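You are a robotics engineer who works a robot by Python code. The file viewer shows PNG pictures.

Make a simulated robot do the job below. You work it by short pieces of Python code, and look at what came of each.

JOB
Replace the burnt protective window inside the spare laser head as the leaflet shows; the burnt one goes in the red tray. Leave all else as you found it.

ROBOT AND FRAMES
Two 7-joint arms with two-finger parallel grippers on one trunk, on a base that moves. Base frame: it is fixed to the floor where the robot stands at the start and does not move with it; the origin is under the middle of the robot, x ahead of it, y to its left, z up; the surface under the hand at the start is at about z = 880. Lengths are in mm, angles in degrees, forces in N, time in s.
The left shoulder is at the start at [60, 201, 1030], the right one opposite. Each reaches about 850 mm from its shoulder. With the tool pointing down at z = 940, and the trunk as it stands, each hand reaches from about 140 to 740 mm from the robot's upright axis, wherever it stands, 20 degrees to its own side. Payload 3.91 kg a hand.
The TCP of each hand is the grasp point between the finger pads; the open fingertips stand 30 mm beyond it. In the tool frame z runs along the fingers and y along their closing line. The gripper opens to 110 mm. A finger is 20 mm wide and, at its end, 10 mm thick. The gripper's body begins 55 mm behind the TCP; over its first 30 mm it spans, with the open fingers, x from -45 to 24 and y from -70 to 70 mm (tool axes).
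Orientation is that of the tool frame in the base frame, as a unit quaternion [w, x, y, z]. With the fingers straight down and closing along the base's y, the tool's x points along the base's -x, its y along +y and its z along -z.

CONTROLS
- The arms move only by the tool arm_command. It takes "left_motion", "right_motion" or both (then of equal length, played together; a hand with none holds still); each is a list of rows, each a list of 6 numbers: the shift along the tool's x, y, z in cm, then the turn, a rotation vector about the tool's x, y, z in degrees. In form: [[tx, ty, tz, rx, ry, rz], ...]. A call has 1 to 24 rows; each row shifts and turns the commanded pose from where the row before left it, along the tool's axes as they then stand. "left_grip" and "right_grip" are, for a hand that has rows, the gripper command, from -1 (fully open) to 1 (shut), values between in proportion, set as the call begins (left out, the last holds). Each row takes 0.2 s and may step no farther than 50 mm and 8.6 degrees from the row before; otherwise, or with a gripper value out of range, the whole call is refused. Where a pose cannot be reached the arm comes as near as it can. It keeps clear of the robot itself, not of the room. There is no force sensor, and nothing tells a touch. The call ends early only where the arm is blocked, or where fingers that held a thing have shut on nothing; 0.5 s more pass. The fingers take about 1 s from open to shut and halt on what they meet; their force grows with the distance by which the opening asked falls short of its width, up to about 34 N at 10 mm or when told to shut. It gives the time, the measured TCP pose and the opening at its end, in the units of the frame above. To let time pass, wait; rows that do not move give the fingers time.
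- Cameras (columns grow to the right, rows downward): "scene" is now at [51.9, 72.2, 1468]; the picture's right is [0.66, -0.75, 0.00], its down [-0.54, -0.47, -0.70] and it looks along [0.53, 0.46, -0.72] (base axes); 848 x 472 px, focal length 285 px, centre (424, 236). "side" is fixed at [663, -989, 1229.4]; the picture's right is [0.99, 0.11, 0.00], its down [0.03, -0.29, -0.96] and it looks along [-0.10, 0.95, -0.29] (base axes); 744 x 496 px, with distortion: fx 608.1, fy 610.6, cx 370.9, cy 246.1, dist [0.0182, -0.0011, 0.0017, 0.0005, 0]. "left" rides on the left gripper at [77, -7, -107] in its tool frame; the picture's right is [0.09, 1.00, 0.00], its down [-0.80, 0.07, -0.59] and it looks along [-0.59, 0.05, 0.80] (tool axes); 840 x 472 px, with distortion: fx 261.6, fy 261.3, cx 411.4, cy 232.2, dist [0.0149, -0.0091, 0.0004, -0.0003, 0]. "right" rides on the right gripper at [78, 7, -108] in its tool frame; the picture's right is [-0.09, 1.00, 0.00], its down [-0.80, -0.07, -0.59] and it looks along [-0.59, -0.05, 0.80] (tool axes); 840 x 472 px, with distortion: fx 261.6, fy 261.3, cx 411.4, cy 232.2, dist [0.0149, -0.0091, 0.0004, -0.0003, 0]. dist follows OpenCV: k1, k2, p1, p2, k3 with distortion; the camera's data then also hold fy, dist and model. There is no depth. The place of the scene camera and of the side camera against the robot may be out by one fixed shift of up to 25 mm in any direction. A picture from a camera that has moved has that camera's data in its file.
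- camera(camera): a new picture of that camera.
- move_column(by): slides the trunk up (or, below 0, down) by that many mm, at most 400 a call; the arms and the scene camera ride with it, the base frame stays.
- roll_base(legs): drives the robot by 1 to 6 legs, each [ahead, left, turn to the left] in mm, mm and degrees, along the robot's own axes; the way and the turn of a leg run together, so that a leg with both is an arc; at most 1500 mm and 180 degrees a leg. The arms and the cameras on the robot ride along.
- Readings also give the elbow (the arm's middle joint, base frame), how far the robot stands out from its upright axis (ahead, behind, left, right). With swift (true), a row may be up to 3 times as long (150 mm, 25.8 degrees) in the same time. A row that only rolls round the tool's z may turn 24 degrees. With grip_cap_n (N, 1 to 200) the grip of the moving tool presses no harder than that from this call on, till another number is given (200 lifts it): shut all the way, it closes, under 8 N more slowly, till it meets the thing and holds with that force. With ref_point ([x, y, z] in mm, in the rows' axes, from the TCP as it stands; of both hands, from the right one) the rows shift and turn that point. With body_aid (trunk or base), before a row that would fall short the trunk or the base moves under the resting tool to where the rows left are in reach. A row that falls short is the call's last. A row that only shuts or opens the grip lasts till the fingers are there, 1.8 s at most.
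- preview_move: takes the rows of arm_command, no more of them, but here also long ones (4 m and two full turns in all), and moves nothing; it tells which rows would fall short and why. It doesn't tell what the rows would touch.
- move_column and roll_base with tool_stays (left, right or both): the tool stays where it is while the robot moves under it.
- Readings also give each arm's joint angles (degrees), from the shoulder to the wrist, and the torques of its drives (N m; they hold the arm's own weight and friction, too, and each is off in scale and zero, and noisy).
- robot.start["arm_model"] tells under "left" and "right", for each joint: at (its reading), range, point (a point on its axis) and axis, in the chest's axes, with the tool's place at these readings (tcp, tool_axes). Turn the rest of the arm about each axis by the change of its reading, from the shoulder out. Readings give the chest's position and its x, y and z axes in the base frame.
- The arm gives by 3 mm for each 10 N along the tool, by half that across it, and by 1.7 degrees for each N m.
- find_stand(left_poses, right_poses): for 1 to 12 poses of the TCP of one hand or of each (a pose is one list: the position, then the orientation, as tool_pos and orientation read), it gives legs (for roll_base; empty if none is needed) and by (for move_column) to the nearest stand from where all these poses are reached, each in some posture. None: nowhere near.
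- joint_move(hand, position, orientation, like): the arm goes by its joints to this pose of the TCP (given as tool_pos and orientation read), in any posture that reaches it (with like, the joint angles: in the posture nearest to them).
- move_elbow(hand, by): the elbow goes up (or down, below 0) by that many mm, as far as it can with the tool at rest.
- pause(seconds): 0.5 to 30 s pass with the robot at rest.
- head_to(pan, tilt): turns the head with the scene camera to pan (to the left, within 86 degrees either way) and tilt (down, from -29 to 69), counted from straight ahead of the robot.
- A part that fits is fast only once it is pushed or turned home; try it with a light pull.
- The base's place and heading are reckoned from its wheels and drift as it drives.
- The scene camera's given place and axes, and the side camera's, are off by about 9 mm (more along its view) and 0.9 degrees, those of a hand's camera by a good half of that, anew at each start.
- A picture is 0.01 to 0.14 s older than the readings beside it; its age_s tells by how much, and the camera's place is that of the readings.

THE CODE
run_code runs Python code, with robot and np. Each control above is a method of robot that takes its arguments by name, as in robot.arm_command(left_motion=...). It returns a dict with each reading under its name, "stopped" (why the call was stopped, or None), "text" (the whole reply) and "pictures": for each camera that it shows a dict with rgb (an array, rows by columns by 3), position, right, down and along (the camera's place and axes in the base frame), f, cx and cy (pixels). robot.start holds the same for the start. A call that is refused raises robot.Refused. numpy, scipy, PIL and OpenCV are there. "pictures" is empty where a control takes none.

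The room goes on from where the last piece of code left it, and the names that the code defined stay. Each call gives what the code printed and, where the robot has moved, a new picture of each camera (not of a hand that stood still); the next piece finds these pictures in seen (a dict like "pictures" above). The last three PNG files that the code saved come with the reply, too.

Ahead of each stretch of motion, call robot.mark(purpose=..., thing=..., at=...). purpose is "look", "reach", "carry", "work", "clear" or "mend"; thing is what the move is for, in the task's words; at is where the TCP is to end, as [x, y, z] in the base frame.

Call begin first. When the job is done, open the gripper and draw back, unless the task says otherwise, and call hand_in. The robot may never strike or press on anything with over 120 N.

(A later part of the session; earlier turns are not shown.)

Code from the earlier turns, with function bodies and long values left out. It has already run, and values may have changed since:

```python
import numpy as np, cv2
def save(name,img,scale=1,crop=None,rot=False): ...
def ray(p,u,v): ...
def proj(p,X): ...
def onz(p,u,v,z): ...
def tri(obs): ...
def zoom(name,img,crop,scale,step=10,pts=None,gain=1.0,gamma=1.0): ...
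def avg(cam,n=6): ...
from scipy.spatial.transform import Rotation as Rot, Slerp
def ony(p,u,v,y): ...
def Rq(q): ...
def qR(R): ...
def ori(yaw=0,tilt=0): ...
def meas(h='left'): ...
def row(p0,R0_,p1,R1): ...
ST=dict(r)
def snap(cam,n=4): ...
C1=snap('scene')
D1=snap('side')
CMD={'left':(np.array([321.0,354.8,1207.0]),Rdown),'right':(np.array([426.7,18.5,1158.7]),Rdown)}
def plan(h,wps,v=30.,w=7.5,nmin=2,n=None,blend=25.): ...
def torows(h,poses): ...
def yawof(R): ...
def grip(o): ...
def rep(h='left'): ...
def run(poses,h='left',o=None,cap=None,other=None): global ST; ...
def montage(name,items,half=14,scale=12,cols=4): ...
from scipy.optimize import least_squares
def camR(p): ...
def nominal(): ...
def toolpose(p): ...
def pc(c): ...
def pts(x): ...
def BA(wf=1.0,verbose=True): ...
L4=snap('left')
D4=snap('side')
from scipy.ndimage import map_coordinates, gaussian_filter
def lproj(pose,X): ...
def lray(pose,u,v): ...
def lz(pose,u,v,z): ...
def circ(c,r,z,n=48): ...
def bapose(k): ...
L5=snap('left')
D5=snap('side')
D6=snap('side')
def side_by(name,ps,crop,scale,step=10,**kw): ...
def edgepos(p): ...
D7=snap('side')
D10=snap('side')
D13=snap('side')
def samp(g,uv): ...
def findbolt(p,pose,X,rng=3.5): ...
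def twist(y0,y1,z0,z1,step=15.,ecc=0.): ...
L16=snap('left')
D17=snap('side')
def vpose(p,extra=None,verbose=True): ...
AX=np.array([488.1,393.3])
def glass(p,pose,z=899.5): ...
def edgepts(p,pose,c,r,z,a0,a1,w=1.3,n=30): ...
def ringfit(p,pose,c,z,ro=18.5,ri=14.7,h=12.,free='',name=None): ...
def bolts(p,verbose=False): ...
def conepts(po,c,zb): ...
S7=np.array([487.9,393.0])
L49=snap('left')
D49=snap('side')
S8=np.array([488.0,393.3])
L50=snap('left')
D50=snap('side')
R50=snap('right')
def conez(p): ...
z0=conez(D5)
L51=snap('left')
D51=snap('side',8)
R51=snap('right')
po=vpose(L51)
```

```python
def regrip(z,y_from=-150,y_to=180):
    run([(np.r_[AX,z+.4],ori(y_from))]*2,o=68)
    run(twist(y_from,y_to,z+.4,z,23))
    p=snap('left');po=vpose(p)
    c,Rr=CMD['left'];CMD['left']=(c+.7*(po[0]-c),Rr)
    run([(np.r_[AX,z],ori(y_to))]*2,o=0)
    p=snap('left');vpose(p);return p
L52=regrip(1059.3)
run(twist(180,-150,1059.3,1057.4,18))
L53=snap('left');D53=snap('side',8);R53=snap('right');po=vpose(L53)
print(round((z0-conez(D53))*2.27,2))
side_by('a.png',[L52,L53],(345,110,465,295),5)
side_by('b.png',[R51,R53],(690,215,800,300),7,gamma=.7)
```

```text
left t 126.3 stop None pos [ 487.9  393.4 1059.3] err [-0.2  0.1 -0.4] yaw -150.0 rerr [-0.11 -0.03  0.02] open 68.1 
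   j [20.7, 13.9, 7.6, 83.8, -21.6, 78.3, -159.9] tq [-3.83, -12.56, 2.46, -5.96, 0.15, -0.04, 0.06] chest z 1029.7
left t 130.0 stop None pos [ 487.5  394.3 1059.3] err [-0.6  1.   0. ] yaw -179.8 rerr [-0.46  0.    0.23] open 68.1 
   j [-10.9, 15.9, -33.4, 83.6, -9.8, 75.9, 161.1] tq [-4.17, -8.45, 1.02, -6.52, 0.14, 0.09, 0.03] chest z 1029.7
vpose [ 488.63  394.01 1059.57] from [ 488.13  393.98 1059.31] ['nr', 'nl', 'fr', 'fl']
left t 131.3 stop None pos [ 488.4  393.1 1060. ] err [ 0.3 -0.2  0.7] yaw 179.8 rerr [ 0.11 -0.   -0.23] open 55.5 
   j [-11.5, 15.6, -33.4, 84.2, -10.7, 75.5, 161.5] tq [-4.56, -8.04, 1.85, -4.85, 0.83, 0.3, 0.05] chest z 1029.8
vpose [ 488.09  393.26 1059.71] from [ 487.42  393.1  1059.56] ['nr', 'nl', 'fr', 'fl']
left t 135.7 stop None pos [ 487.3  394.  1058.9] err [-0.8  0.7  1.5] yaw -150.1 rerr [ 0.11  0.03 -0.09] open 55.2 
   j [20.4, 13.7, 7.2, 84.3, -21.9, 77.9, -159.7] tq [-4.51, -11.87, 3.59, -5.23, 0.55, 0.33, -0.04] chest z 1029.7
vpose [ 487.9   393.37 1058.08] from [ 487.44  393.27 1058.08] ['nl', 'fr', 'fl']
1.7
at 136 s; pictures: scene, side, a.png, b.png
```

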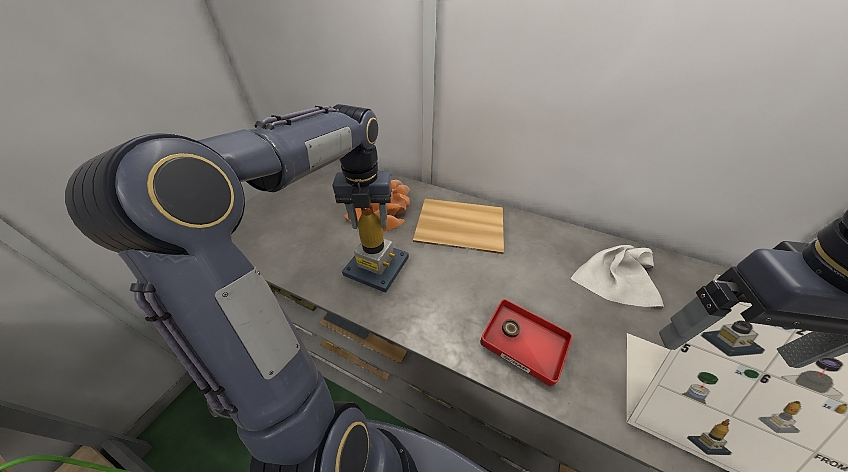

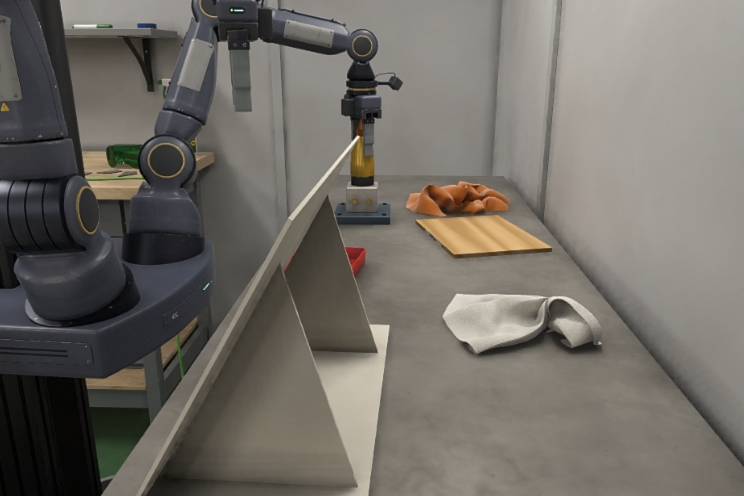

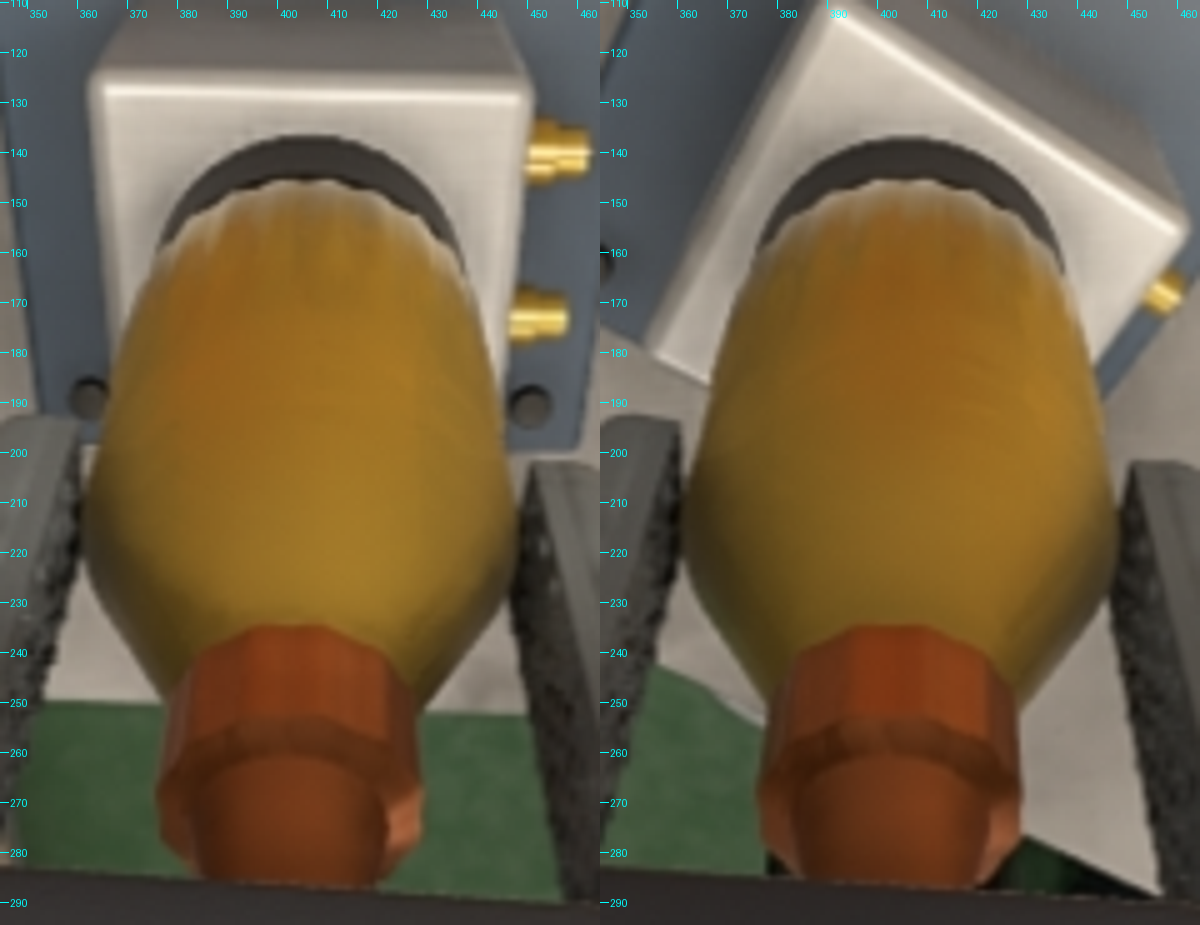

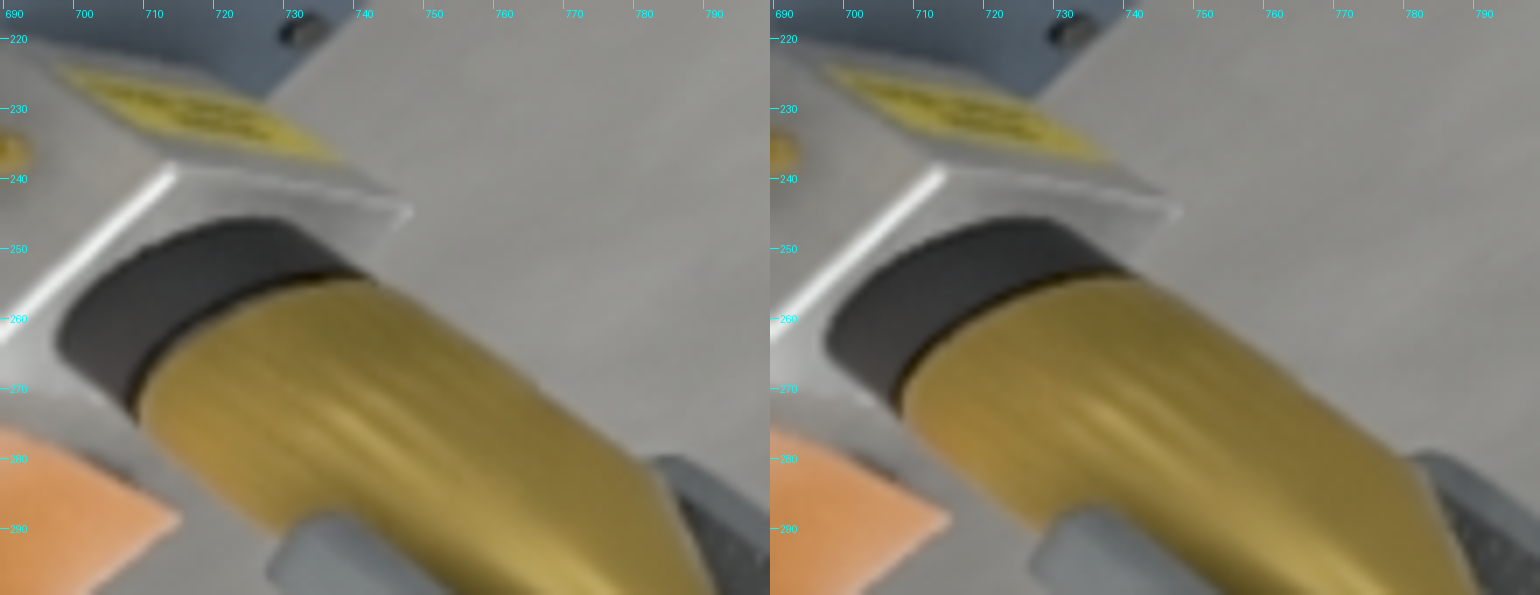

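```python
L54=regrip(1057.8)
run(twist(180,-150,1057.8,1056.1,18))
L55=snap('left');D55=snap('side',8);R55=snap('right');po=vpose(L55)
print(round((z0-conez(D55))*2.27,2))
side_by('a.png',[L54,L55],(345,110,465,295),5)
side_by('b.png',[R53,R55],(690,215,800,300),7,gamma=.7)
```

```text
left t 136.7 stop None pos [ 487.5  392.4 1058.5] err [-0.6 -0.9  0.3] yaw -150.2 rerr [-0.38 -0.34 -0.2 ] open 68.0 
   j [20.6, 13.6, 7.3, 84.4, -21.3, 77.7, -160.1] tq [-3.6, -11.82, 2.27, -6.24, 0.17, -0.03, 0.06] chest z 1029.7
left t 140.4 stop None pos [ 488.8  392.6 1059.1] err [ 0.7 -0.7  1.3] yaw 179.9 rerr [-0.46 -0.11 -0.11] open 68.0 
   j [-9.1, 15.5, -30.7, 83.9, -10.9, 75.9, 161.7] tq [-4.5, -9.54, 1.39, -5.91, 0.0, -0.04, 0.02] chest z 1029.6
vpose [ 488.36  392.91 1059.3 ] from [ 488.38  392.52 1058.82] ['nr', 'nl', 'fr', 'fl']
left t 141.5 stop None pos [ 488.   393.6 1057.1] err [-0.1  0.3 -0.7] yaw 179.8 rerr [-0.34 -0.23 -0.23] open 55.0 
   j [-9.1, 15.3, -30.7, 84.3, -11.0, 75.3, 161.6] tq [-4.14, -9.39, 1.32, -6.39, -0.02, -0.19, 0.08] chest z 1029.6
vpose [ 488.11  393.47 1057.59] from [ 488.04  393.46 1056.9 ] ['nr', 'nl', 'fr', 'fl']
left t 145.9 stop None pos [ 487.5  394.1 1056.3] err [-0.6  0.8  0.2] yaw -150.2 rerr [ 0.09 -0.33 -0.23] open 55.0 
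   j [21.8, 13.8, 8.8, 84.6, -22.2, 77.5, -159.6] tq [-3.78, -11.25, 3.11, -4.42, 0.45, 0.31, -0.03] chest z 1029.6
vpose [ 487.57  393.5  1056.75] from [ 487.74  393.85 1056.57] ['nl', 'fr', 'fl']
0.57
at 146 s; pictures: scene, side, a.png, b.png
```

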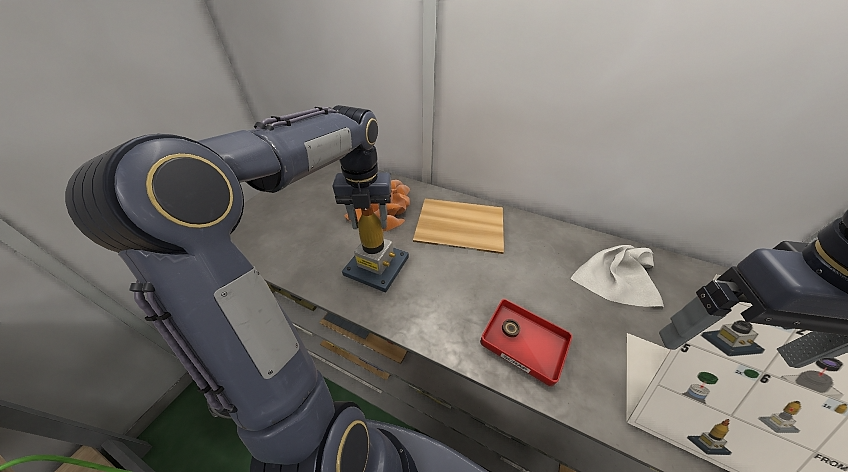

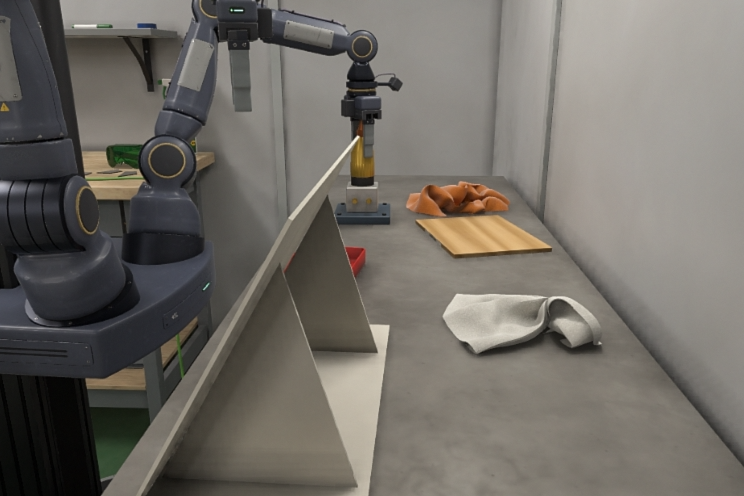

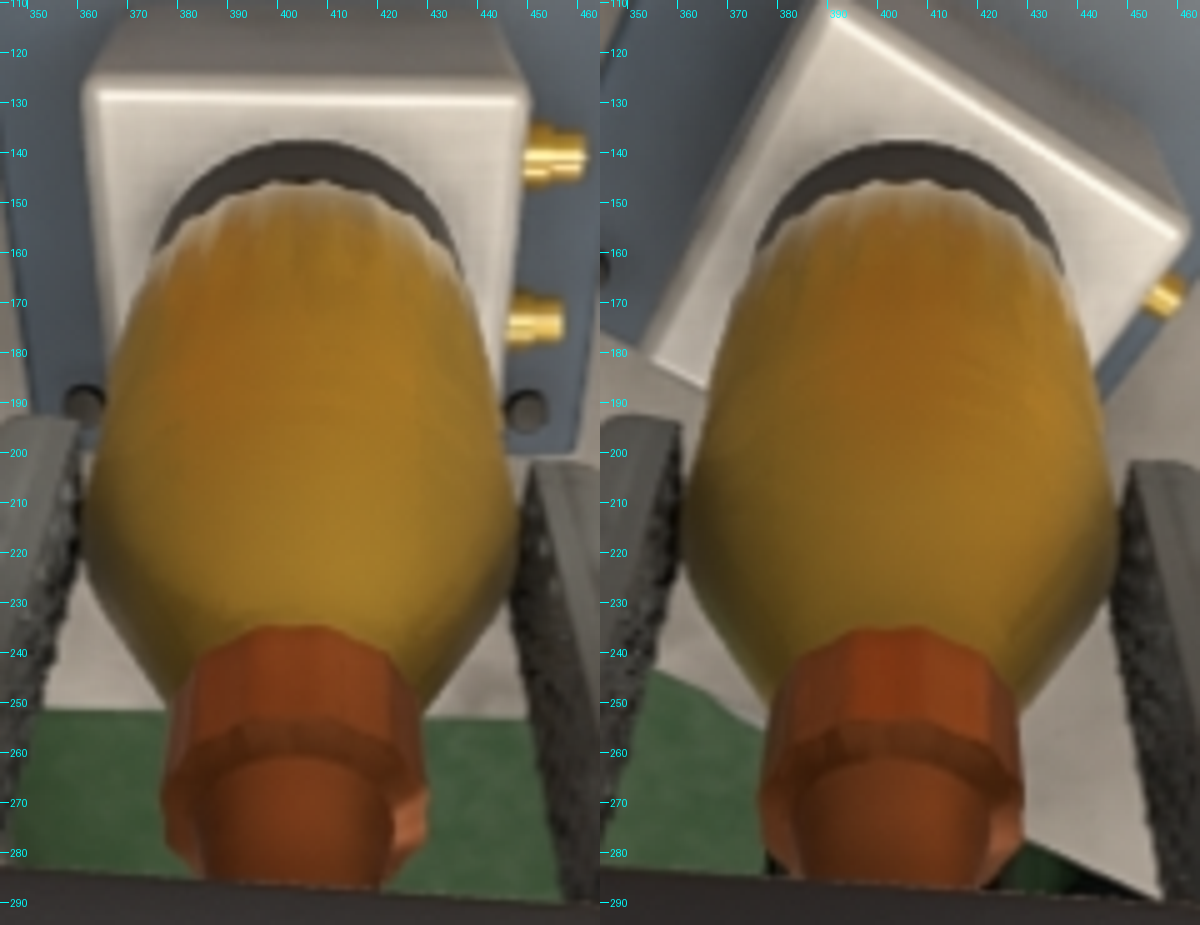

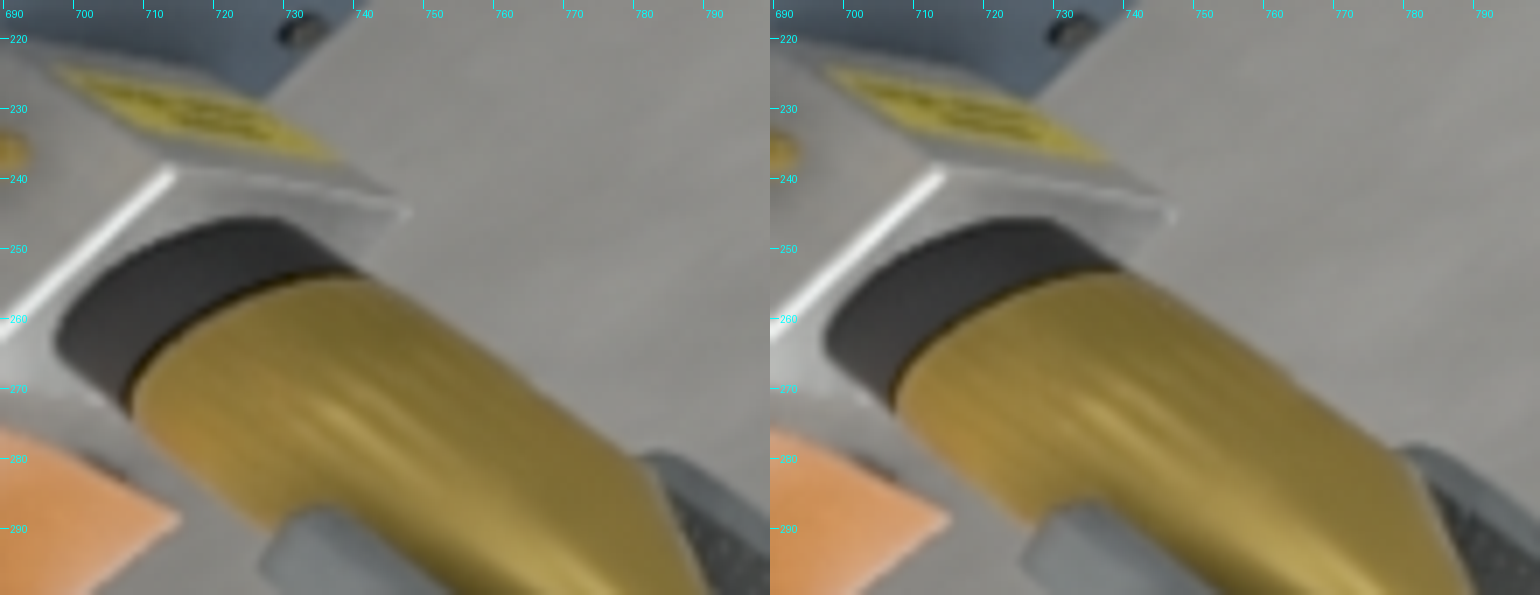

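```python
L56=regrip(1056.5)
run(twist(180,15,1056.5,1055.5,16))
y=15
def tq(): return ST['left_joint torques'][6]
while y>-110 and tq()>-.16 and not ST['stopped']:
    y-=10; run([(np.r_[AX,1055.4],ori(y+5)),(np.r_[AX,1055.4],ori(y))])
print(y)
L57=snap('left');D57=snap('side',8);R57=snap('right');po=vpose(L57)
print(round((z0-conez(D57))*2.27,2))
side_by('a.png',[L56,L57],(345,110,465,295),5)
side_by('b.png',[R55,R57],(690,215,800,300),7,gamma=.7)
```

```text
left t 146.8 stop None pos [ 487.8  391.3 1057.5] err [-0.3 -2.   0.6] yaw -150.2 rerr [ 0.06 -0.22 -0.23] open 68.1 
   j [21.9, 13.7, 8.8, 84.7, -22.1, 77.6, -159.8] tq [-3.88, -11.63, 2.49, -6.26, 0.07, 0.03, 0.06] chest z 1029.6
left t 150.4 stop None pos [ 487.7  392.8 1057. ] err [-0.4 -0.5  0.5] yaw -179.9 rerr [-0.23  0.11  0.11] open 68.1 
   j [-10.4, 15.7, -32.2, 84.4, -10.7, 75.4, 161.9] tq [-4.09, -8.31, 1.18, -6.6, 0.08, 0.04, 0.0] chest z 1029.6
vpose [ 487.91  392.62 1056.92] from [ 487.37  392.49 1057.09] ['nr', 'fr', 'fl']
left t 151.6 stop None pos [ 487.2  392.5 1056.8] err [-0.9 -0.8  0.3] yaw -179.9 rerr [-0.11  0.    0.11] open 55.0 
   j [-10.3, 15.6, -32.2, 84.4, -10.7, 75.3, 161.7] tq [-4.26, -9.09, 1.23, -6.53, 0.07, -0.12, 0.08] chest z 1029.6
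vpose [ 487.46  393.24 1056.96] from [ 487.04  392.77 1056.91] ['nr', 'fr', 'fl']
left t 154.5 stop None pos [ 488.9  392.3 1057.3] err [ 0.8 -1.   1.8] yaw 14.6 rerr [ 0.11  0.01 -0.41] open 55.0 
   j [6.4, 14.1, -10.7, 84.4, -17.1, 76.3, 1.3] tq [-3.46, -9.59, 2.08, -5.53, 0.06, -0.16, -0.04] chest z 1029.6
left t 155.2 stop None pos [ 488.9  392.2 1057.3] err [ 0.8 -1.1  1.9] yaw 4.8 rerr [-0.11 -0.   -0.19] open 55.0 
   j [7.3, 14.1, -9.5, 84.3, -17.4, 76.5, -8.3] tq [-3.31, -9.67, 1.93, -5.66, 0.0, -0.08, -0.04] chest z 1029.6
left t 155.9 stop None pos [ 489.   392.2 1057.3] err [ 0.9 -1.1  1.9] yaw -5.0 rerr [ 0.    0.   -0.04] open 55.0 
   j [8.3, 14.1, -8.4, 84.3, -17.7, 76.6, -18.0] tq [-3.04, -9.19, 1.83, -4.96, 0.0, -0.11, -0.06] chest z 1029.6
left t 156.6 stop None pos [ 489.1  392.1 1057.2] err [ 1.  -1.2  1.8] yaw -15.1 rerr [ 0.01  0.11 -0.06] open 55.0 
   j [9.2, 14.1, -7.2, 84.3, -18.0, 76.7, -27.6] tq [-3.26, -9.51, 2.08, -5.73, -0.01, 0.01, -0.21] chest z 1029.5
-15
vpose [ 488.18  392.88 1056.12] from [ 488.42  392.2  1056.4 ] ['nr', 'nl', 'fl']
0.0
at 157 s; pictures: scene, left, side, a.png, b.png
```

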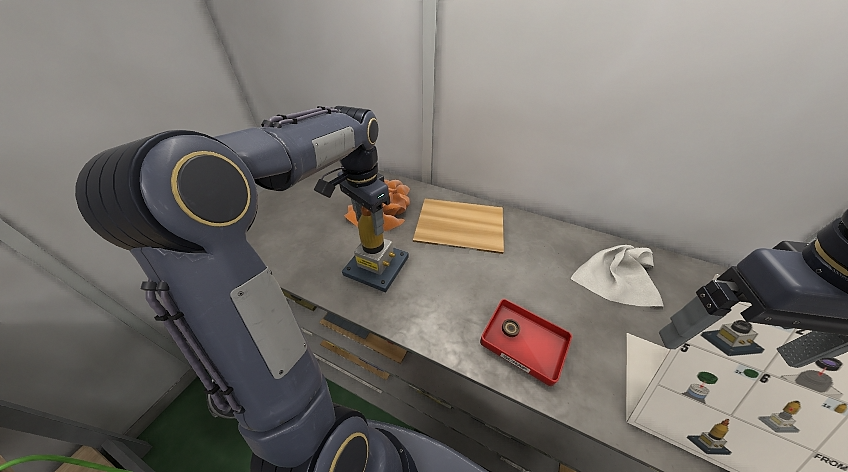

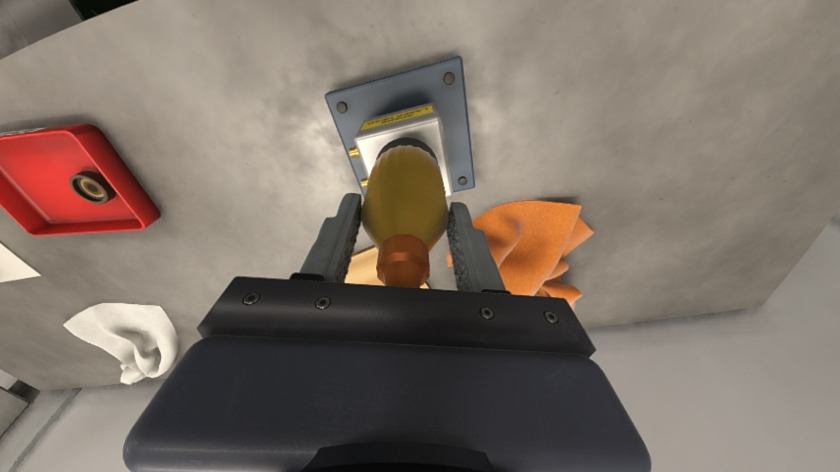

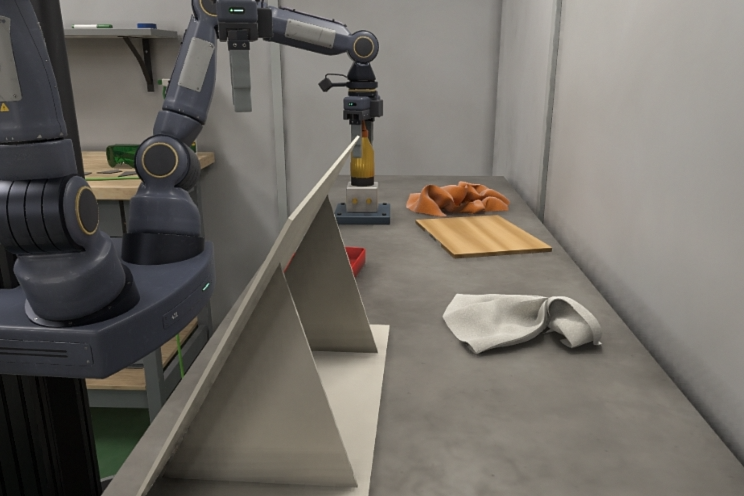

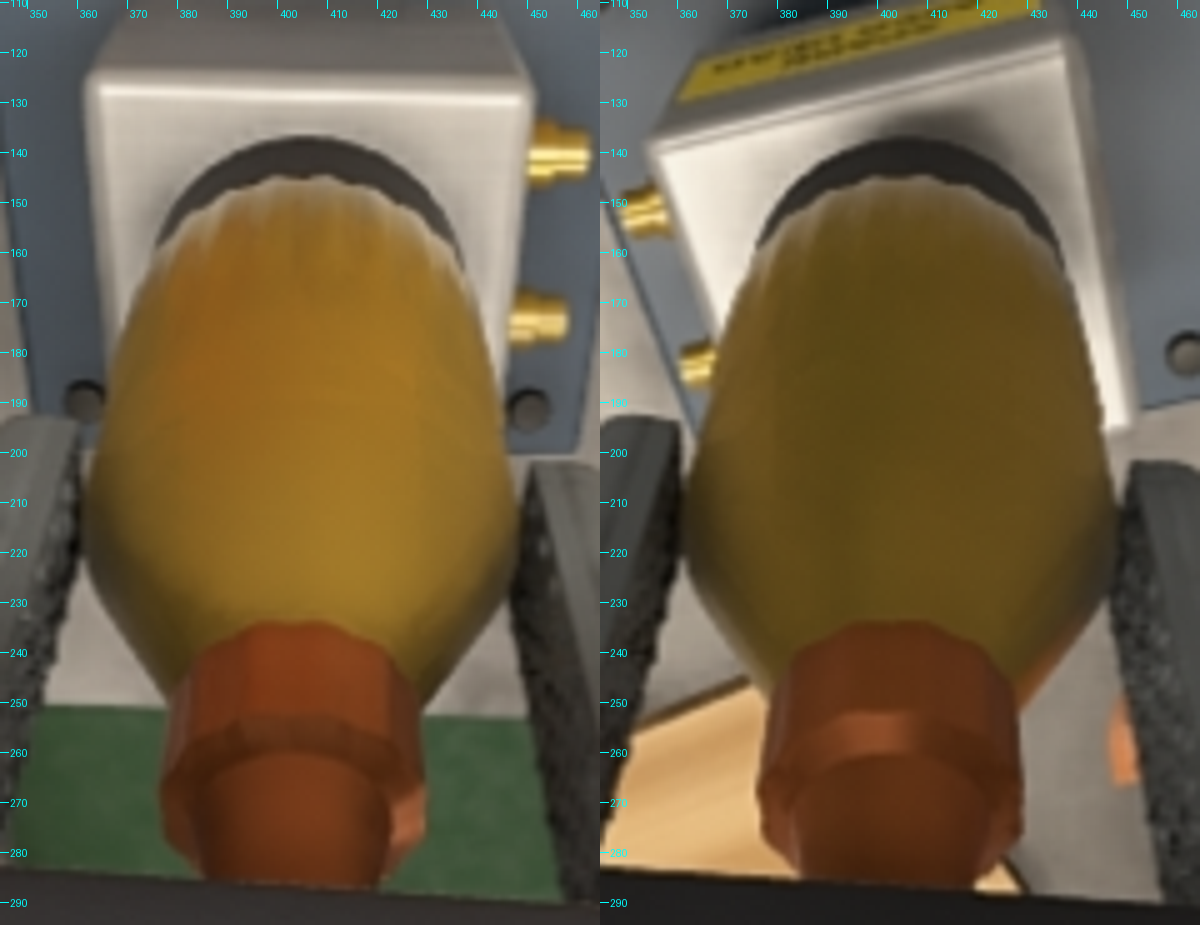

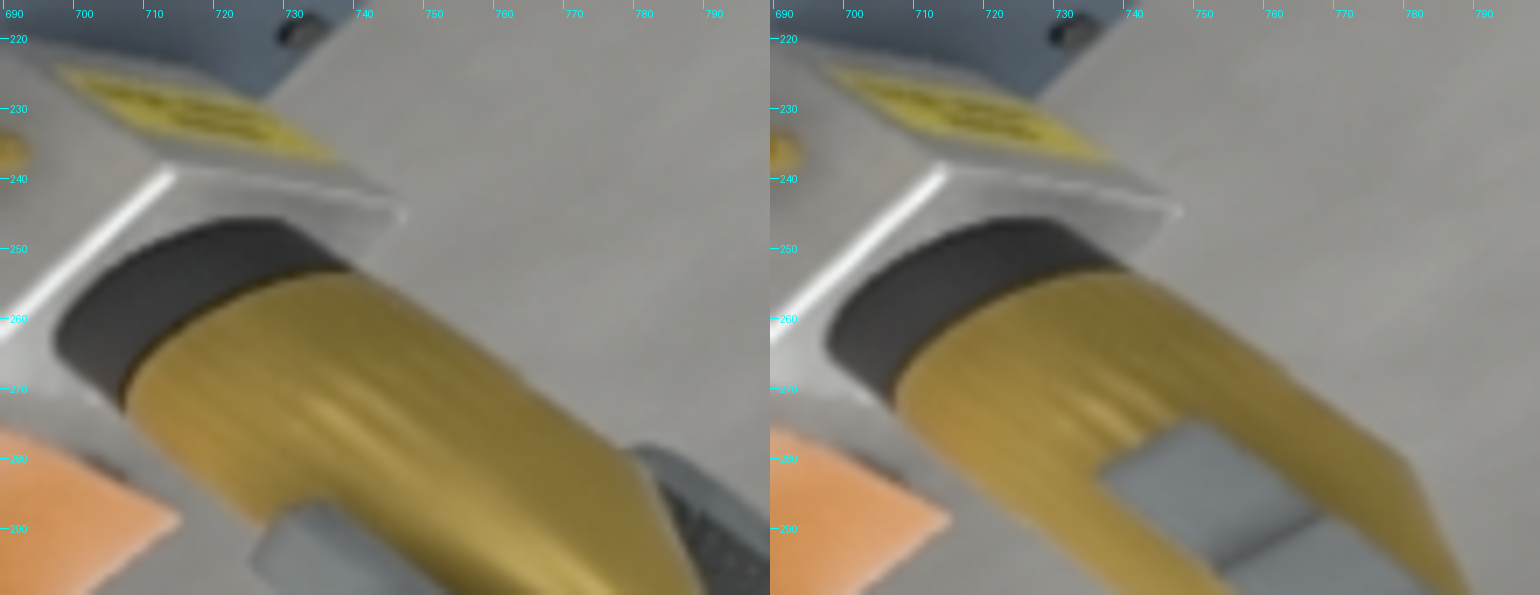

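```python
while y>-45 and tq()>-.7 and not ST['stopped']:
    y-=5; run([(np.r_[AX,1055.5],ori(y))])
print(y)
L58=snap('left');D58=snap('side',8);R58=snap('right');po=vpose(L58);print(yawof(po[1]))
print(round((z0-conez(D58))*2.27,2))
side_by('a.png',[L57,L58],(345,110,465,295),6)
```

```text
left t 157.1 stop None pos [ 489.   392.1 1056.9] err [ 0.9 -1.2  1.4] yaw -20.1 rerr [-0.07  0.25 -0.15] open 54.5 
   j [9.6, 14.1, -6.6, 84.3, -18.2, 76.8, -32.7] tq [-3.18, -9.89, 1.88, -5.81, 0.09, 0.08, 0.02] chest z 1029.6
left t 157.9 stop None pos [ 488.   392.6 1055.4] err [-0.1 -0.7 -0.1] yaw -24.5 rerr [-0.22  0.05  0.51] open 54.0 
   j [10.2, 13.9, -6.0, 84.4, -18.0, 76.6, -37.1] tq [-4.22, -11.49, 2.26, -5.06, -0.05, 0.38, -0.19] chest z 1029.6
left t 158.3 stop None pos [ 488.   392.6 1055.4] err [-0.1 -0.7 -0.1] yaw -29.3 rerr [-0.22  0.06  0.68] open 53.8 
   j [10.6, 13.9, -5.5, 84.4, -18.2, 76.7, -41.7] tq [-3.78, -11.43, 2.64, -5.18, 0.12, 0.54, -0.3] chest z 1029.6
left t 158.9 stop None pos [ 488.   392.5 1055.4] err [-0.1 -0.8 -0.1] yaw -34.2 rerr [-0.22  0.07  0.81] open 53.8 
   j [11.1, 14.0, -5.0, 84.3, -18.3, 76.8, -46.5] tq [-3.63, -11.42, 2.43, -5.81, -0.17, 0.0, -0.4] chest z 1029.6
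left t 159.4 stop None pos [ 488.   392.5 1055.4] err [-0.1 -0.8 -0.1] yaw -39.4 rerr [-0.22  0.08  0.59] open 53.8 
   j [11.6, 14.0, -4.4, 84.3, -18.5, 76.8, -51.7] tq [-3.09, -11.79, 1.65, -6.5, -0.57, 0.08, -0.4] chest z 1029.6
left t 159.9 stop None pos [ 488.2  393.2 1056. ] err [ 0.1 -0.1  0.5] yaw -43.7 rerr [-0.3  -0.12  1.31] open 54.4 
   j [12.0, 13.8, -3.9, 84.6, -18.7, 76.6, -55.8] tq [-4.3, -11.35, 3.09, -6.11, -0.25, -0.14, -0.84] chest z 1029.6
-45
vpose [ 487.28  393.1  1055.33] from [ 488.1   393.14 1055.23] ['nr', 'nl']
-43.51417255890365
0.11
at 160 s; pictures: scene, left, side, a.png
```

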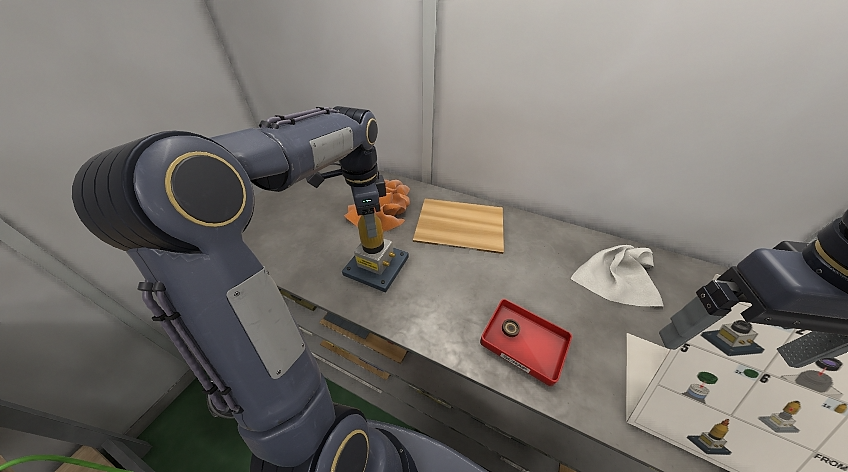

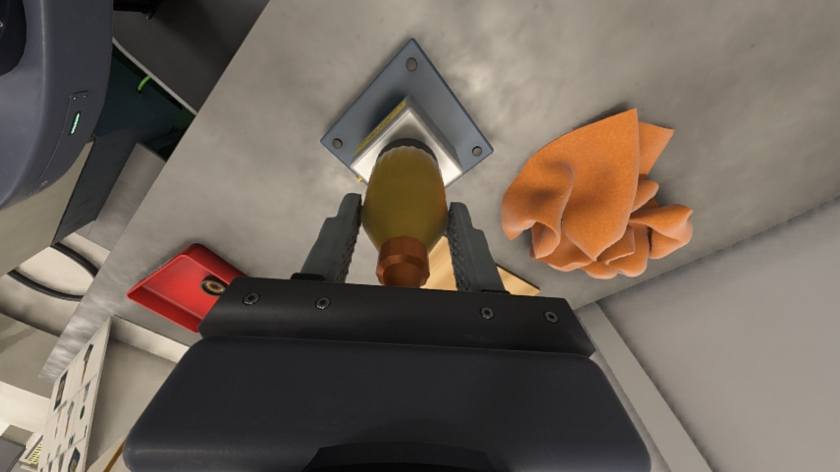

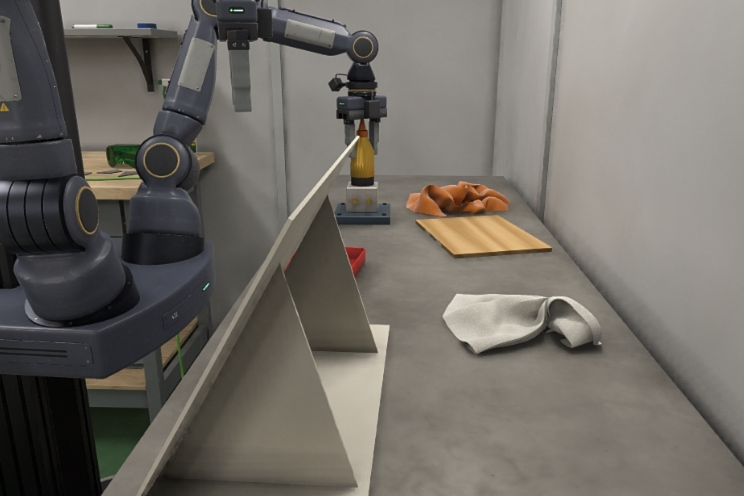

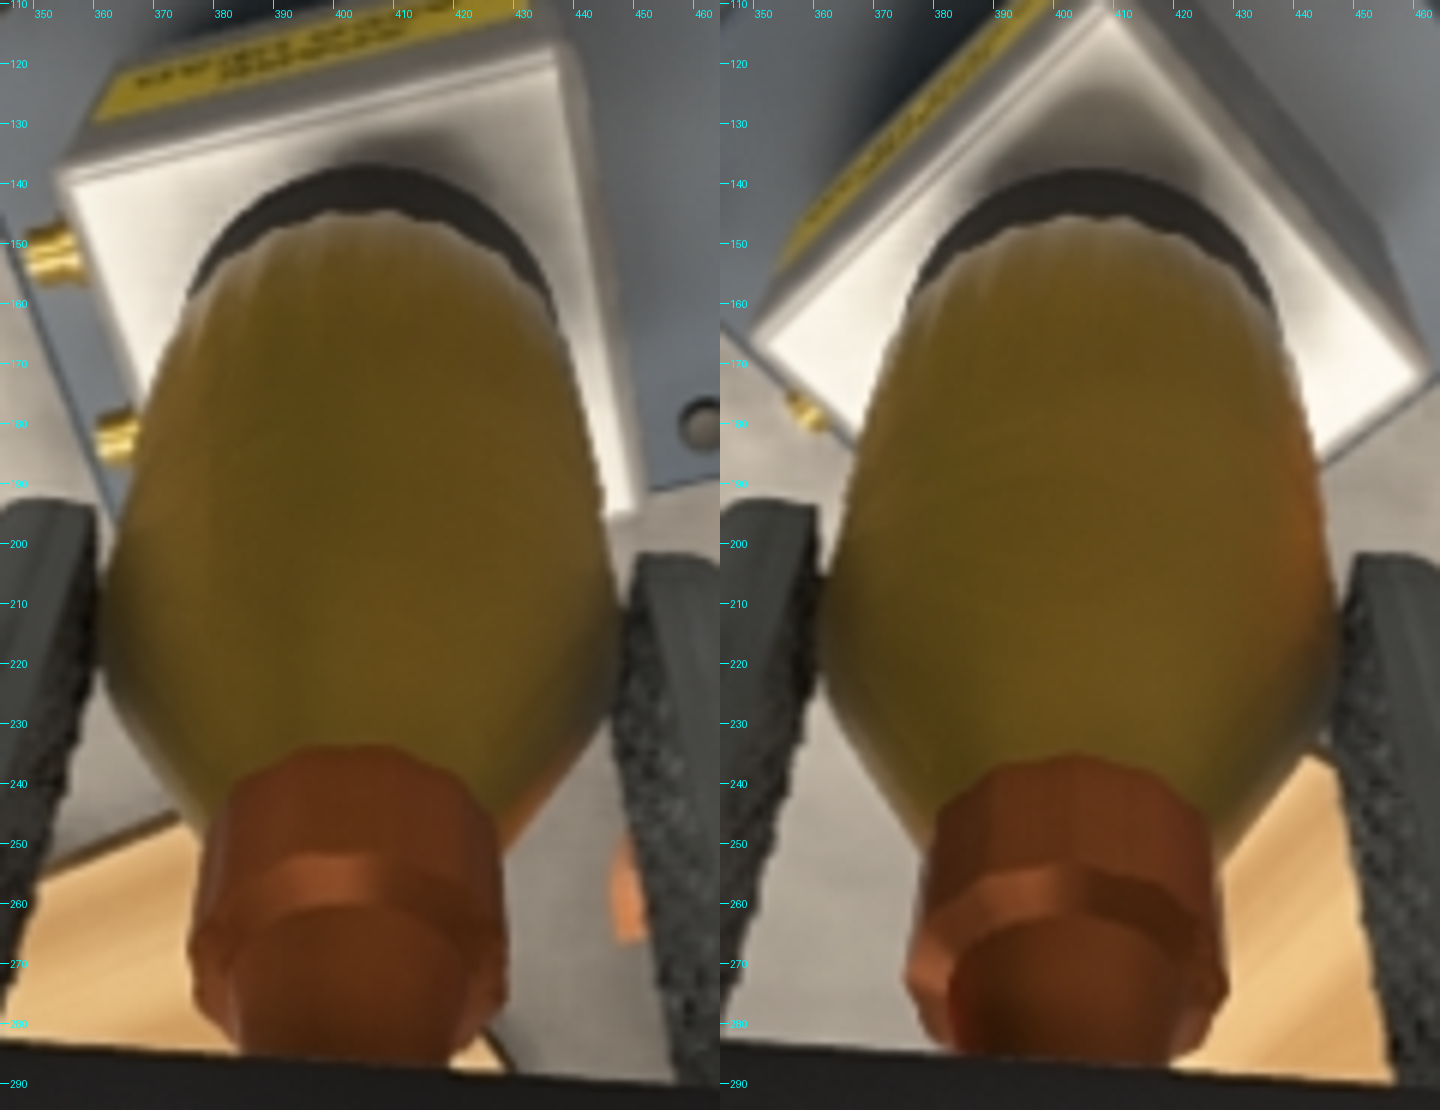

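```python
def unwrap(p,po,z0_=1068.,z1_=1084.,r=12.7):
    y=yawof(po[1])+180;a=np.arange(-70,70.1,.5);zz=np.arange(z0_,z1_,.25)
    A,Z=np.meshgrid(np.radians(a+y),zz);X=np.c_[(AX[0]+r*np.cos(A)).ravel(),(AX[1]+r*np.sin(A)).ravel(),Z.ravel()]
    uv=lproj(po,X);return a+y,map_coordinates(p['rgb'][...,0],[uv[:,1],uv[:,0]],order=3).reshape(A.shape)
def phase(p):
    po=vpose(p,verbose=False);E=edgepts(p,po,AX,12.9,1069,115,245,1.6,90)
    X=np.array([lz(po,u,v,1069)[:2] for u,v in E])
    best=None
    for ph in range(0,30,5):
        def f(q):
            d=X-q[:2];a=(np.degrees(np.arctan2(d[:,1],d[:,0]))-q[3]+15)%30-15
            return np.linalg.norm(d,axis=1)*np.cos(np.radians(a))-q[2]
        s=least_squares(f,[*AX,12.7,ph],loss='soft_l1',f_scale=.1)
        if best is None or s.cost<best.cost: best=s
    return round((best.x[3]+15)%30-15,1),round(yawof(po[1]),1),best.x[:3].round(1)
for p in(L4,L5,L56,L57,L58): print(phase(p))
y-=4; run([(np.r_[AX,1055.5],ori(y))])
L59=snap('left');print(phase(L59))
side_by('a.png',[L58,L59],(345,110,465,295),6)
```

```text
(np.float64(5.1), np.float64(-149.9), array([488.5, 393.5,  12.4]))
(np.float64(4.7), np.float64(-149.9), array([489.2, 393.5,  12.2]))
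(np.float64(8.4), np.float64(-179.8), array([487.8, 392.7,  12.5]))
(np.float64(-7.3), np.float64(-14.8), array([486.9, 393.6,  12.2]))
(np.float64(4.2), np.float64(-43.5), array([486.8, 394. ,  12.2]))
left t 160.3 stop None pos [ 488.3  393.2 1056.1] err [ 0.2 -0.1  0.6] yaw -47.8 rerr [-0.26 -0.01  1.2 ] open 55.0 
   j [12.3, 13.8, -3.4, 84.5, -18.7, 76.7, -59.8] tq [-3.99, -10.78, 2.89, -6.71, -0.22, -0.08, -0.68] chest z 1029.6
(np.float64(4.6), np.float64(-47.6), array([487.3, 394.3,  12.1]))
at 160 s; pictures: scene, left, side, a.png
```

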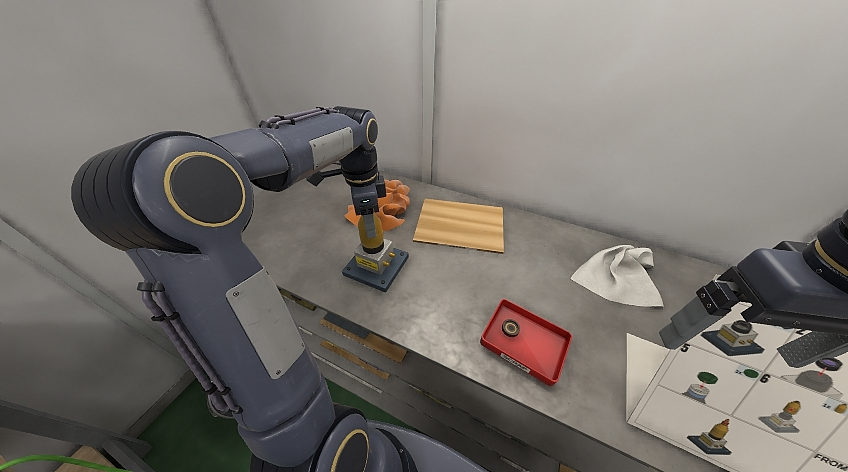

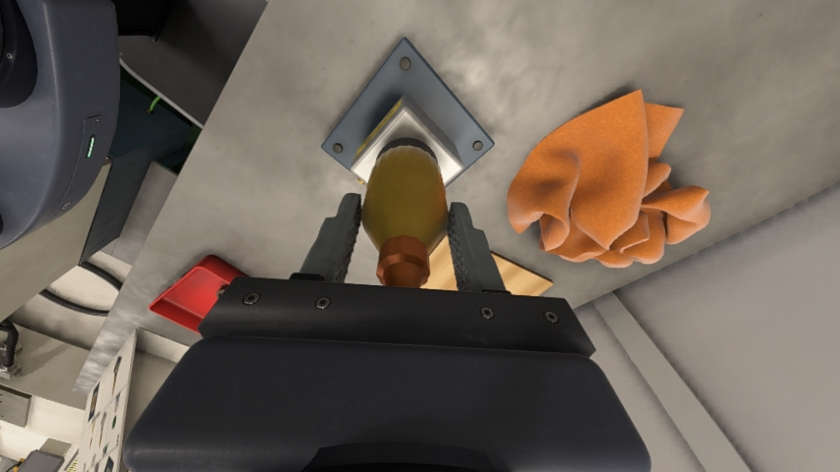

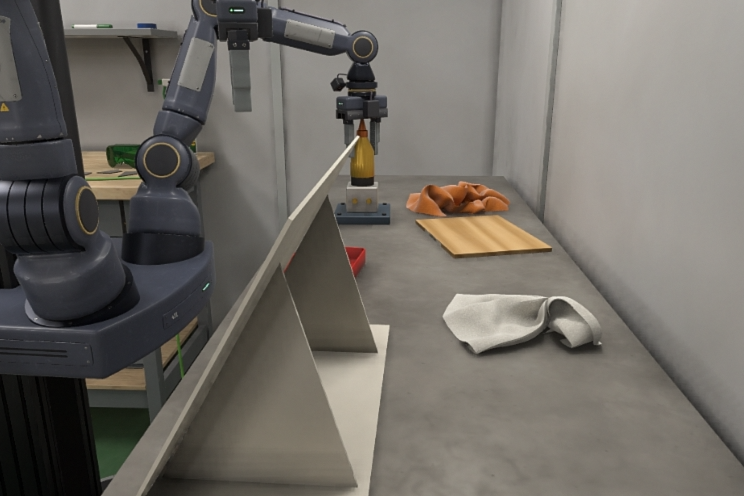

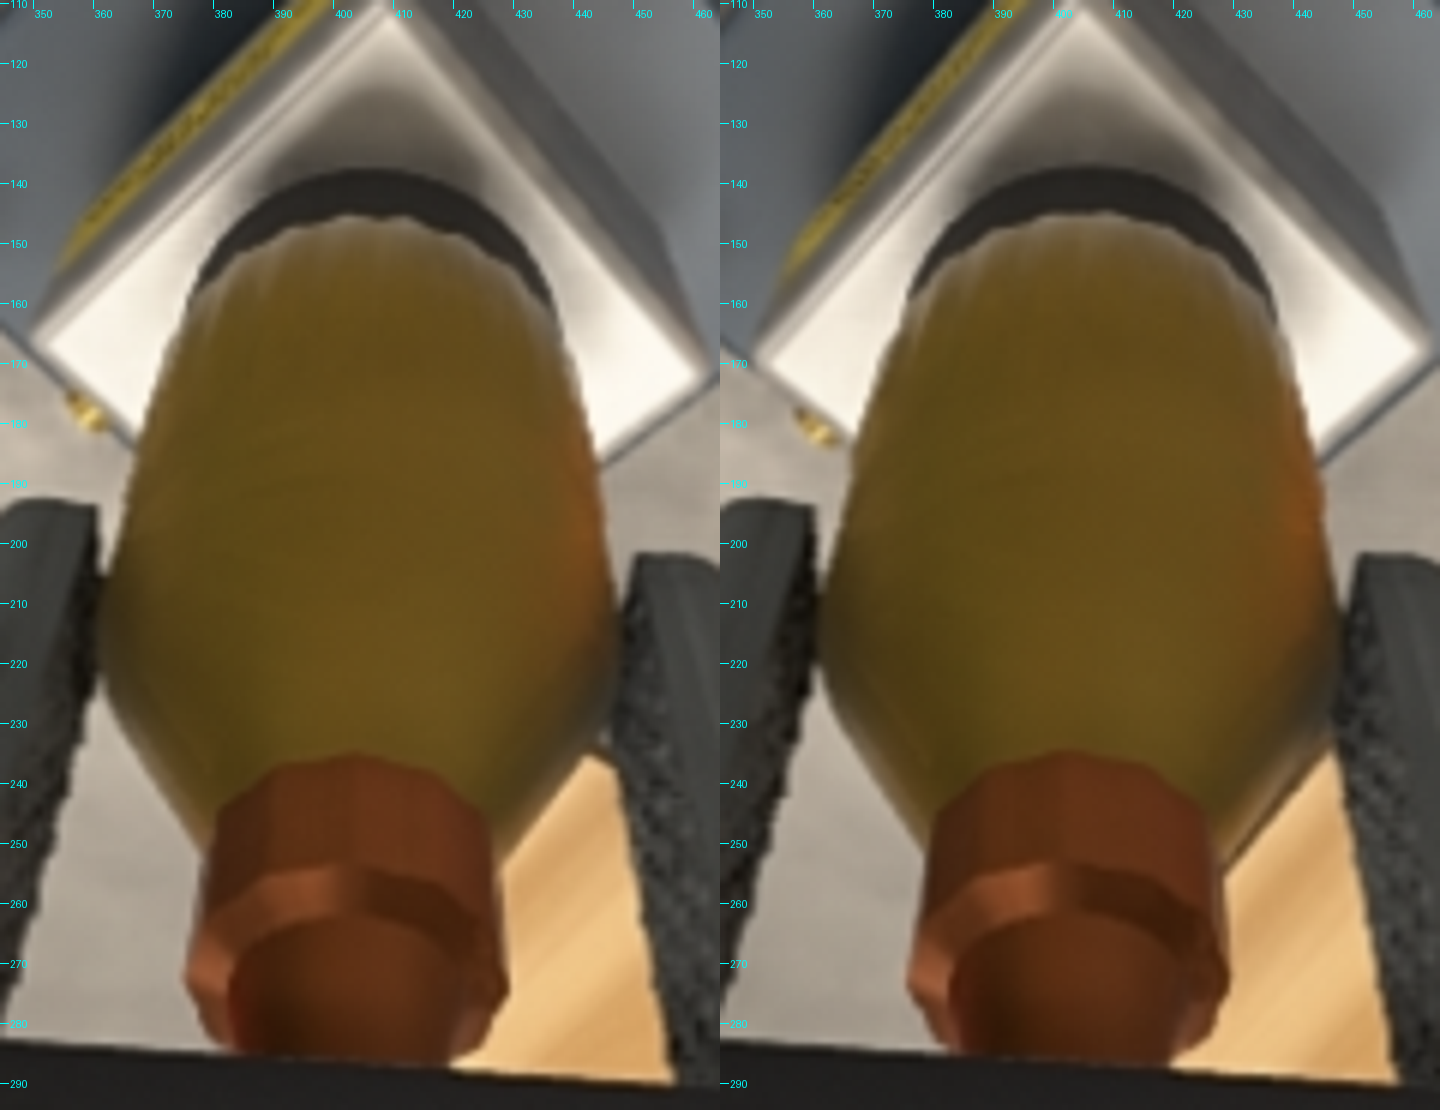

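```python
run([(np.r_[AX,1057],ori(-48)),(np.r_[AX,1058.5],ori(-47.8))])
L60=snap('left');D60=snap('side',8);vpose(L60);print(phase(L60),round((z0-conez(D60))*2.27,2))
```

```text
left t 161.0 stop None pos [ 488.3  393.2 1056.1] err [ 0.2 -0.1 -2.4] yaw -47.9 rerr [-0.26 -0.01 -0.1 ] open 55.1 
   j [12.3, 13.9, -3.4, 84.4, -18.7, 76.8, -59.9] tq [-4.51, -12.63, 2.62, -8.81, -0.18, -0.54, -0.02] chest z 1029.5
vpose [ 487.67  393.22 1055.93] from [ 487.91  393.05 1056.04] ['nr', 'nl', 'fl']
(np.float64(4.5), np.float64(-47.8), array([487.4, 393.9,  12.2])) 0.11
at 161 s; pictures: scene, side
```

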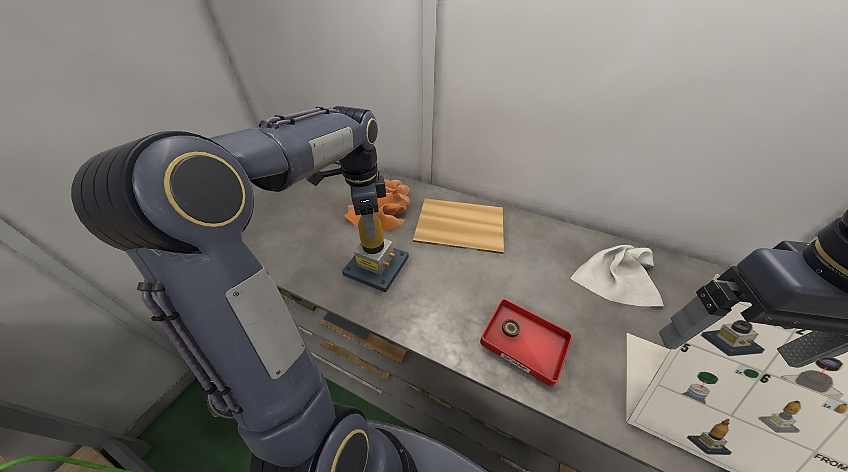

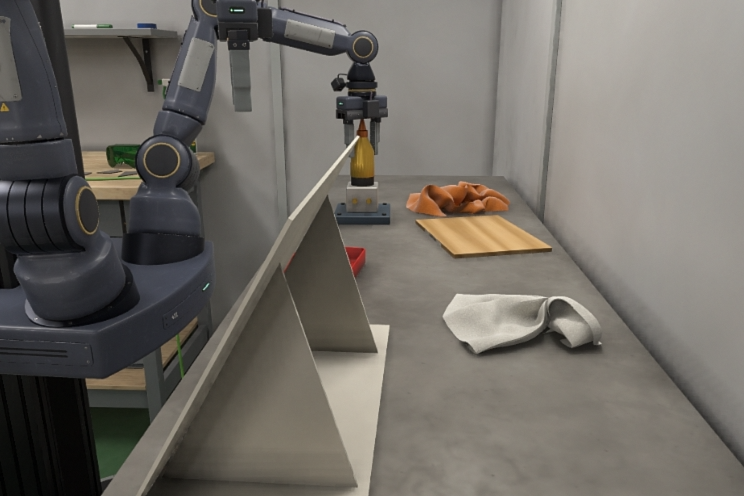

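```python
robot.mark(purpose="clear",thing="spare laser head",at=[385,372,1205])
run([(np.r_[AX,1057],ori(-47.8))]*2,o=75)
run(plan('left',[([*AX,1165],ori(-40)),([385,372,1205],ori(-5))],v=28,blend=30),o=110)
L61=snap('left');D61=snap('side',8);C61=snap('scene')
print(round((z0-conez(D61))*2.27,2))
side_by('a.png',[D1,D61],(330,110,400,230),9)
side_by('b.png',[C1,C61],(330,165,590,395),3,step=50)
side_by('c.png',[D1,D61],(280,110,620,400),2,step=50)
```

```text
left t 161.7 stop None pos [ 489.2  393.1 1056.3] err [ 1.1 -0.2 -0.7] yaw -47.9 rerr [-0.3  -0.12 -0.1 ] open 75.0 
   j [12.3, 13.9, -3.4, 84.2, -18.7, 76.9, -59.9] tq [-3.91, -11.38, 2.23, -6.38, 0.15, 0.1, 0.01] chest z 1029.7
left t 164.2 stop None pos [ 382.9  371.4 1205.7] err [-2.1 -0.6  0.7] yaw -5.0 rerr [-0.12 -0.11 -0.04] open 110.1 
   j [4.0, -4.8, -1.7, 80.2, -20.5, 101.6, -15.4] tq [-2.58, -5.67, 2.45, -5.9, 0.11, 0.01, 0.07] chest z 1029.6
0.11
at 164 s; pictures: scene, left, side, a.png, b.png, c.png
```

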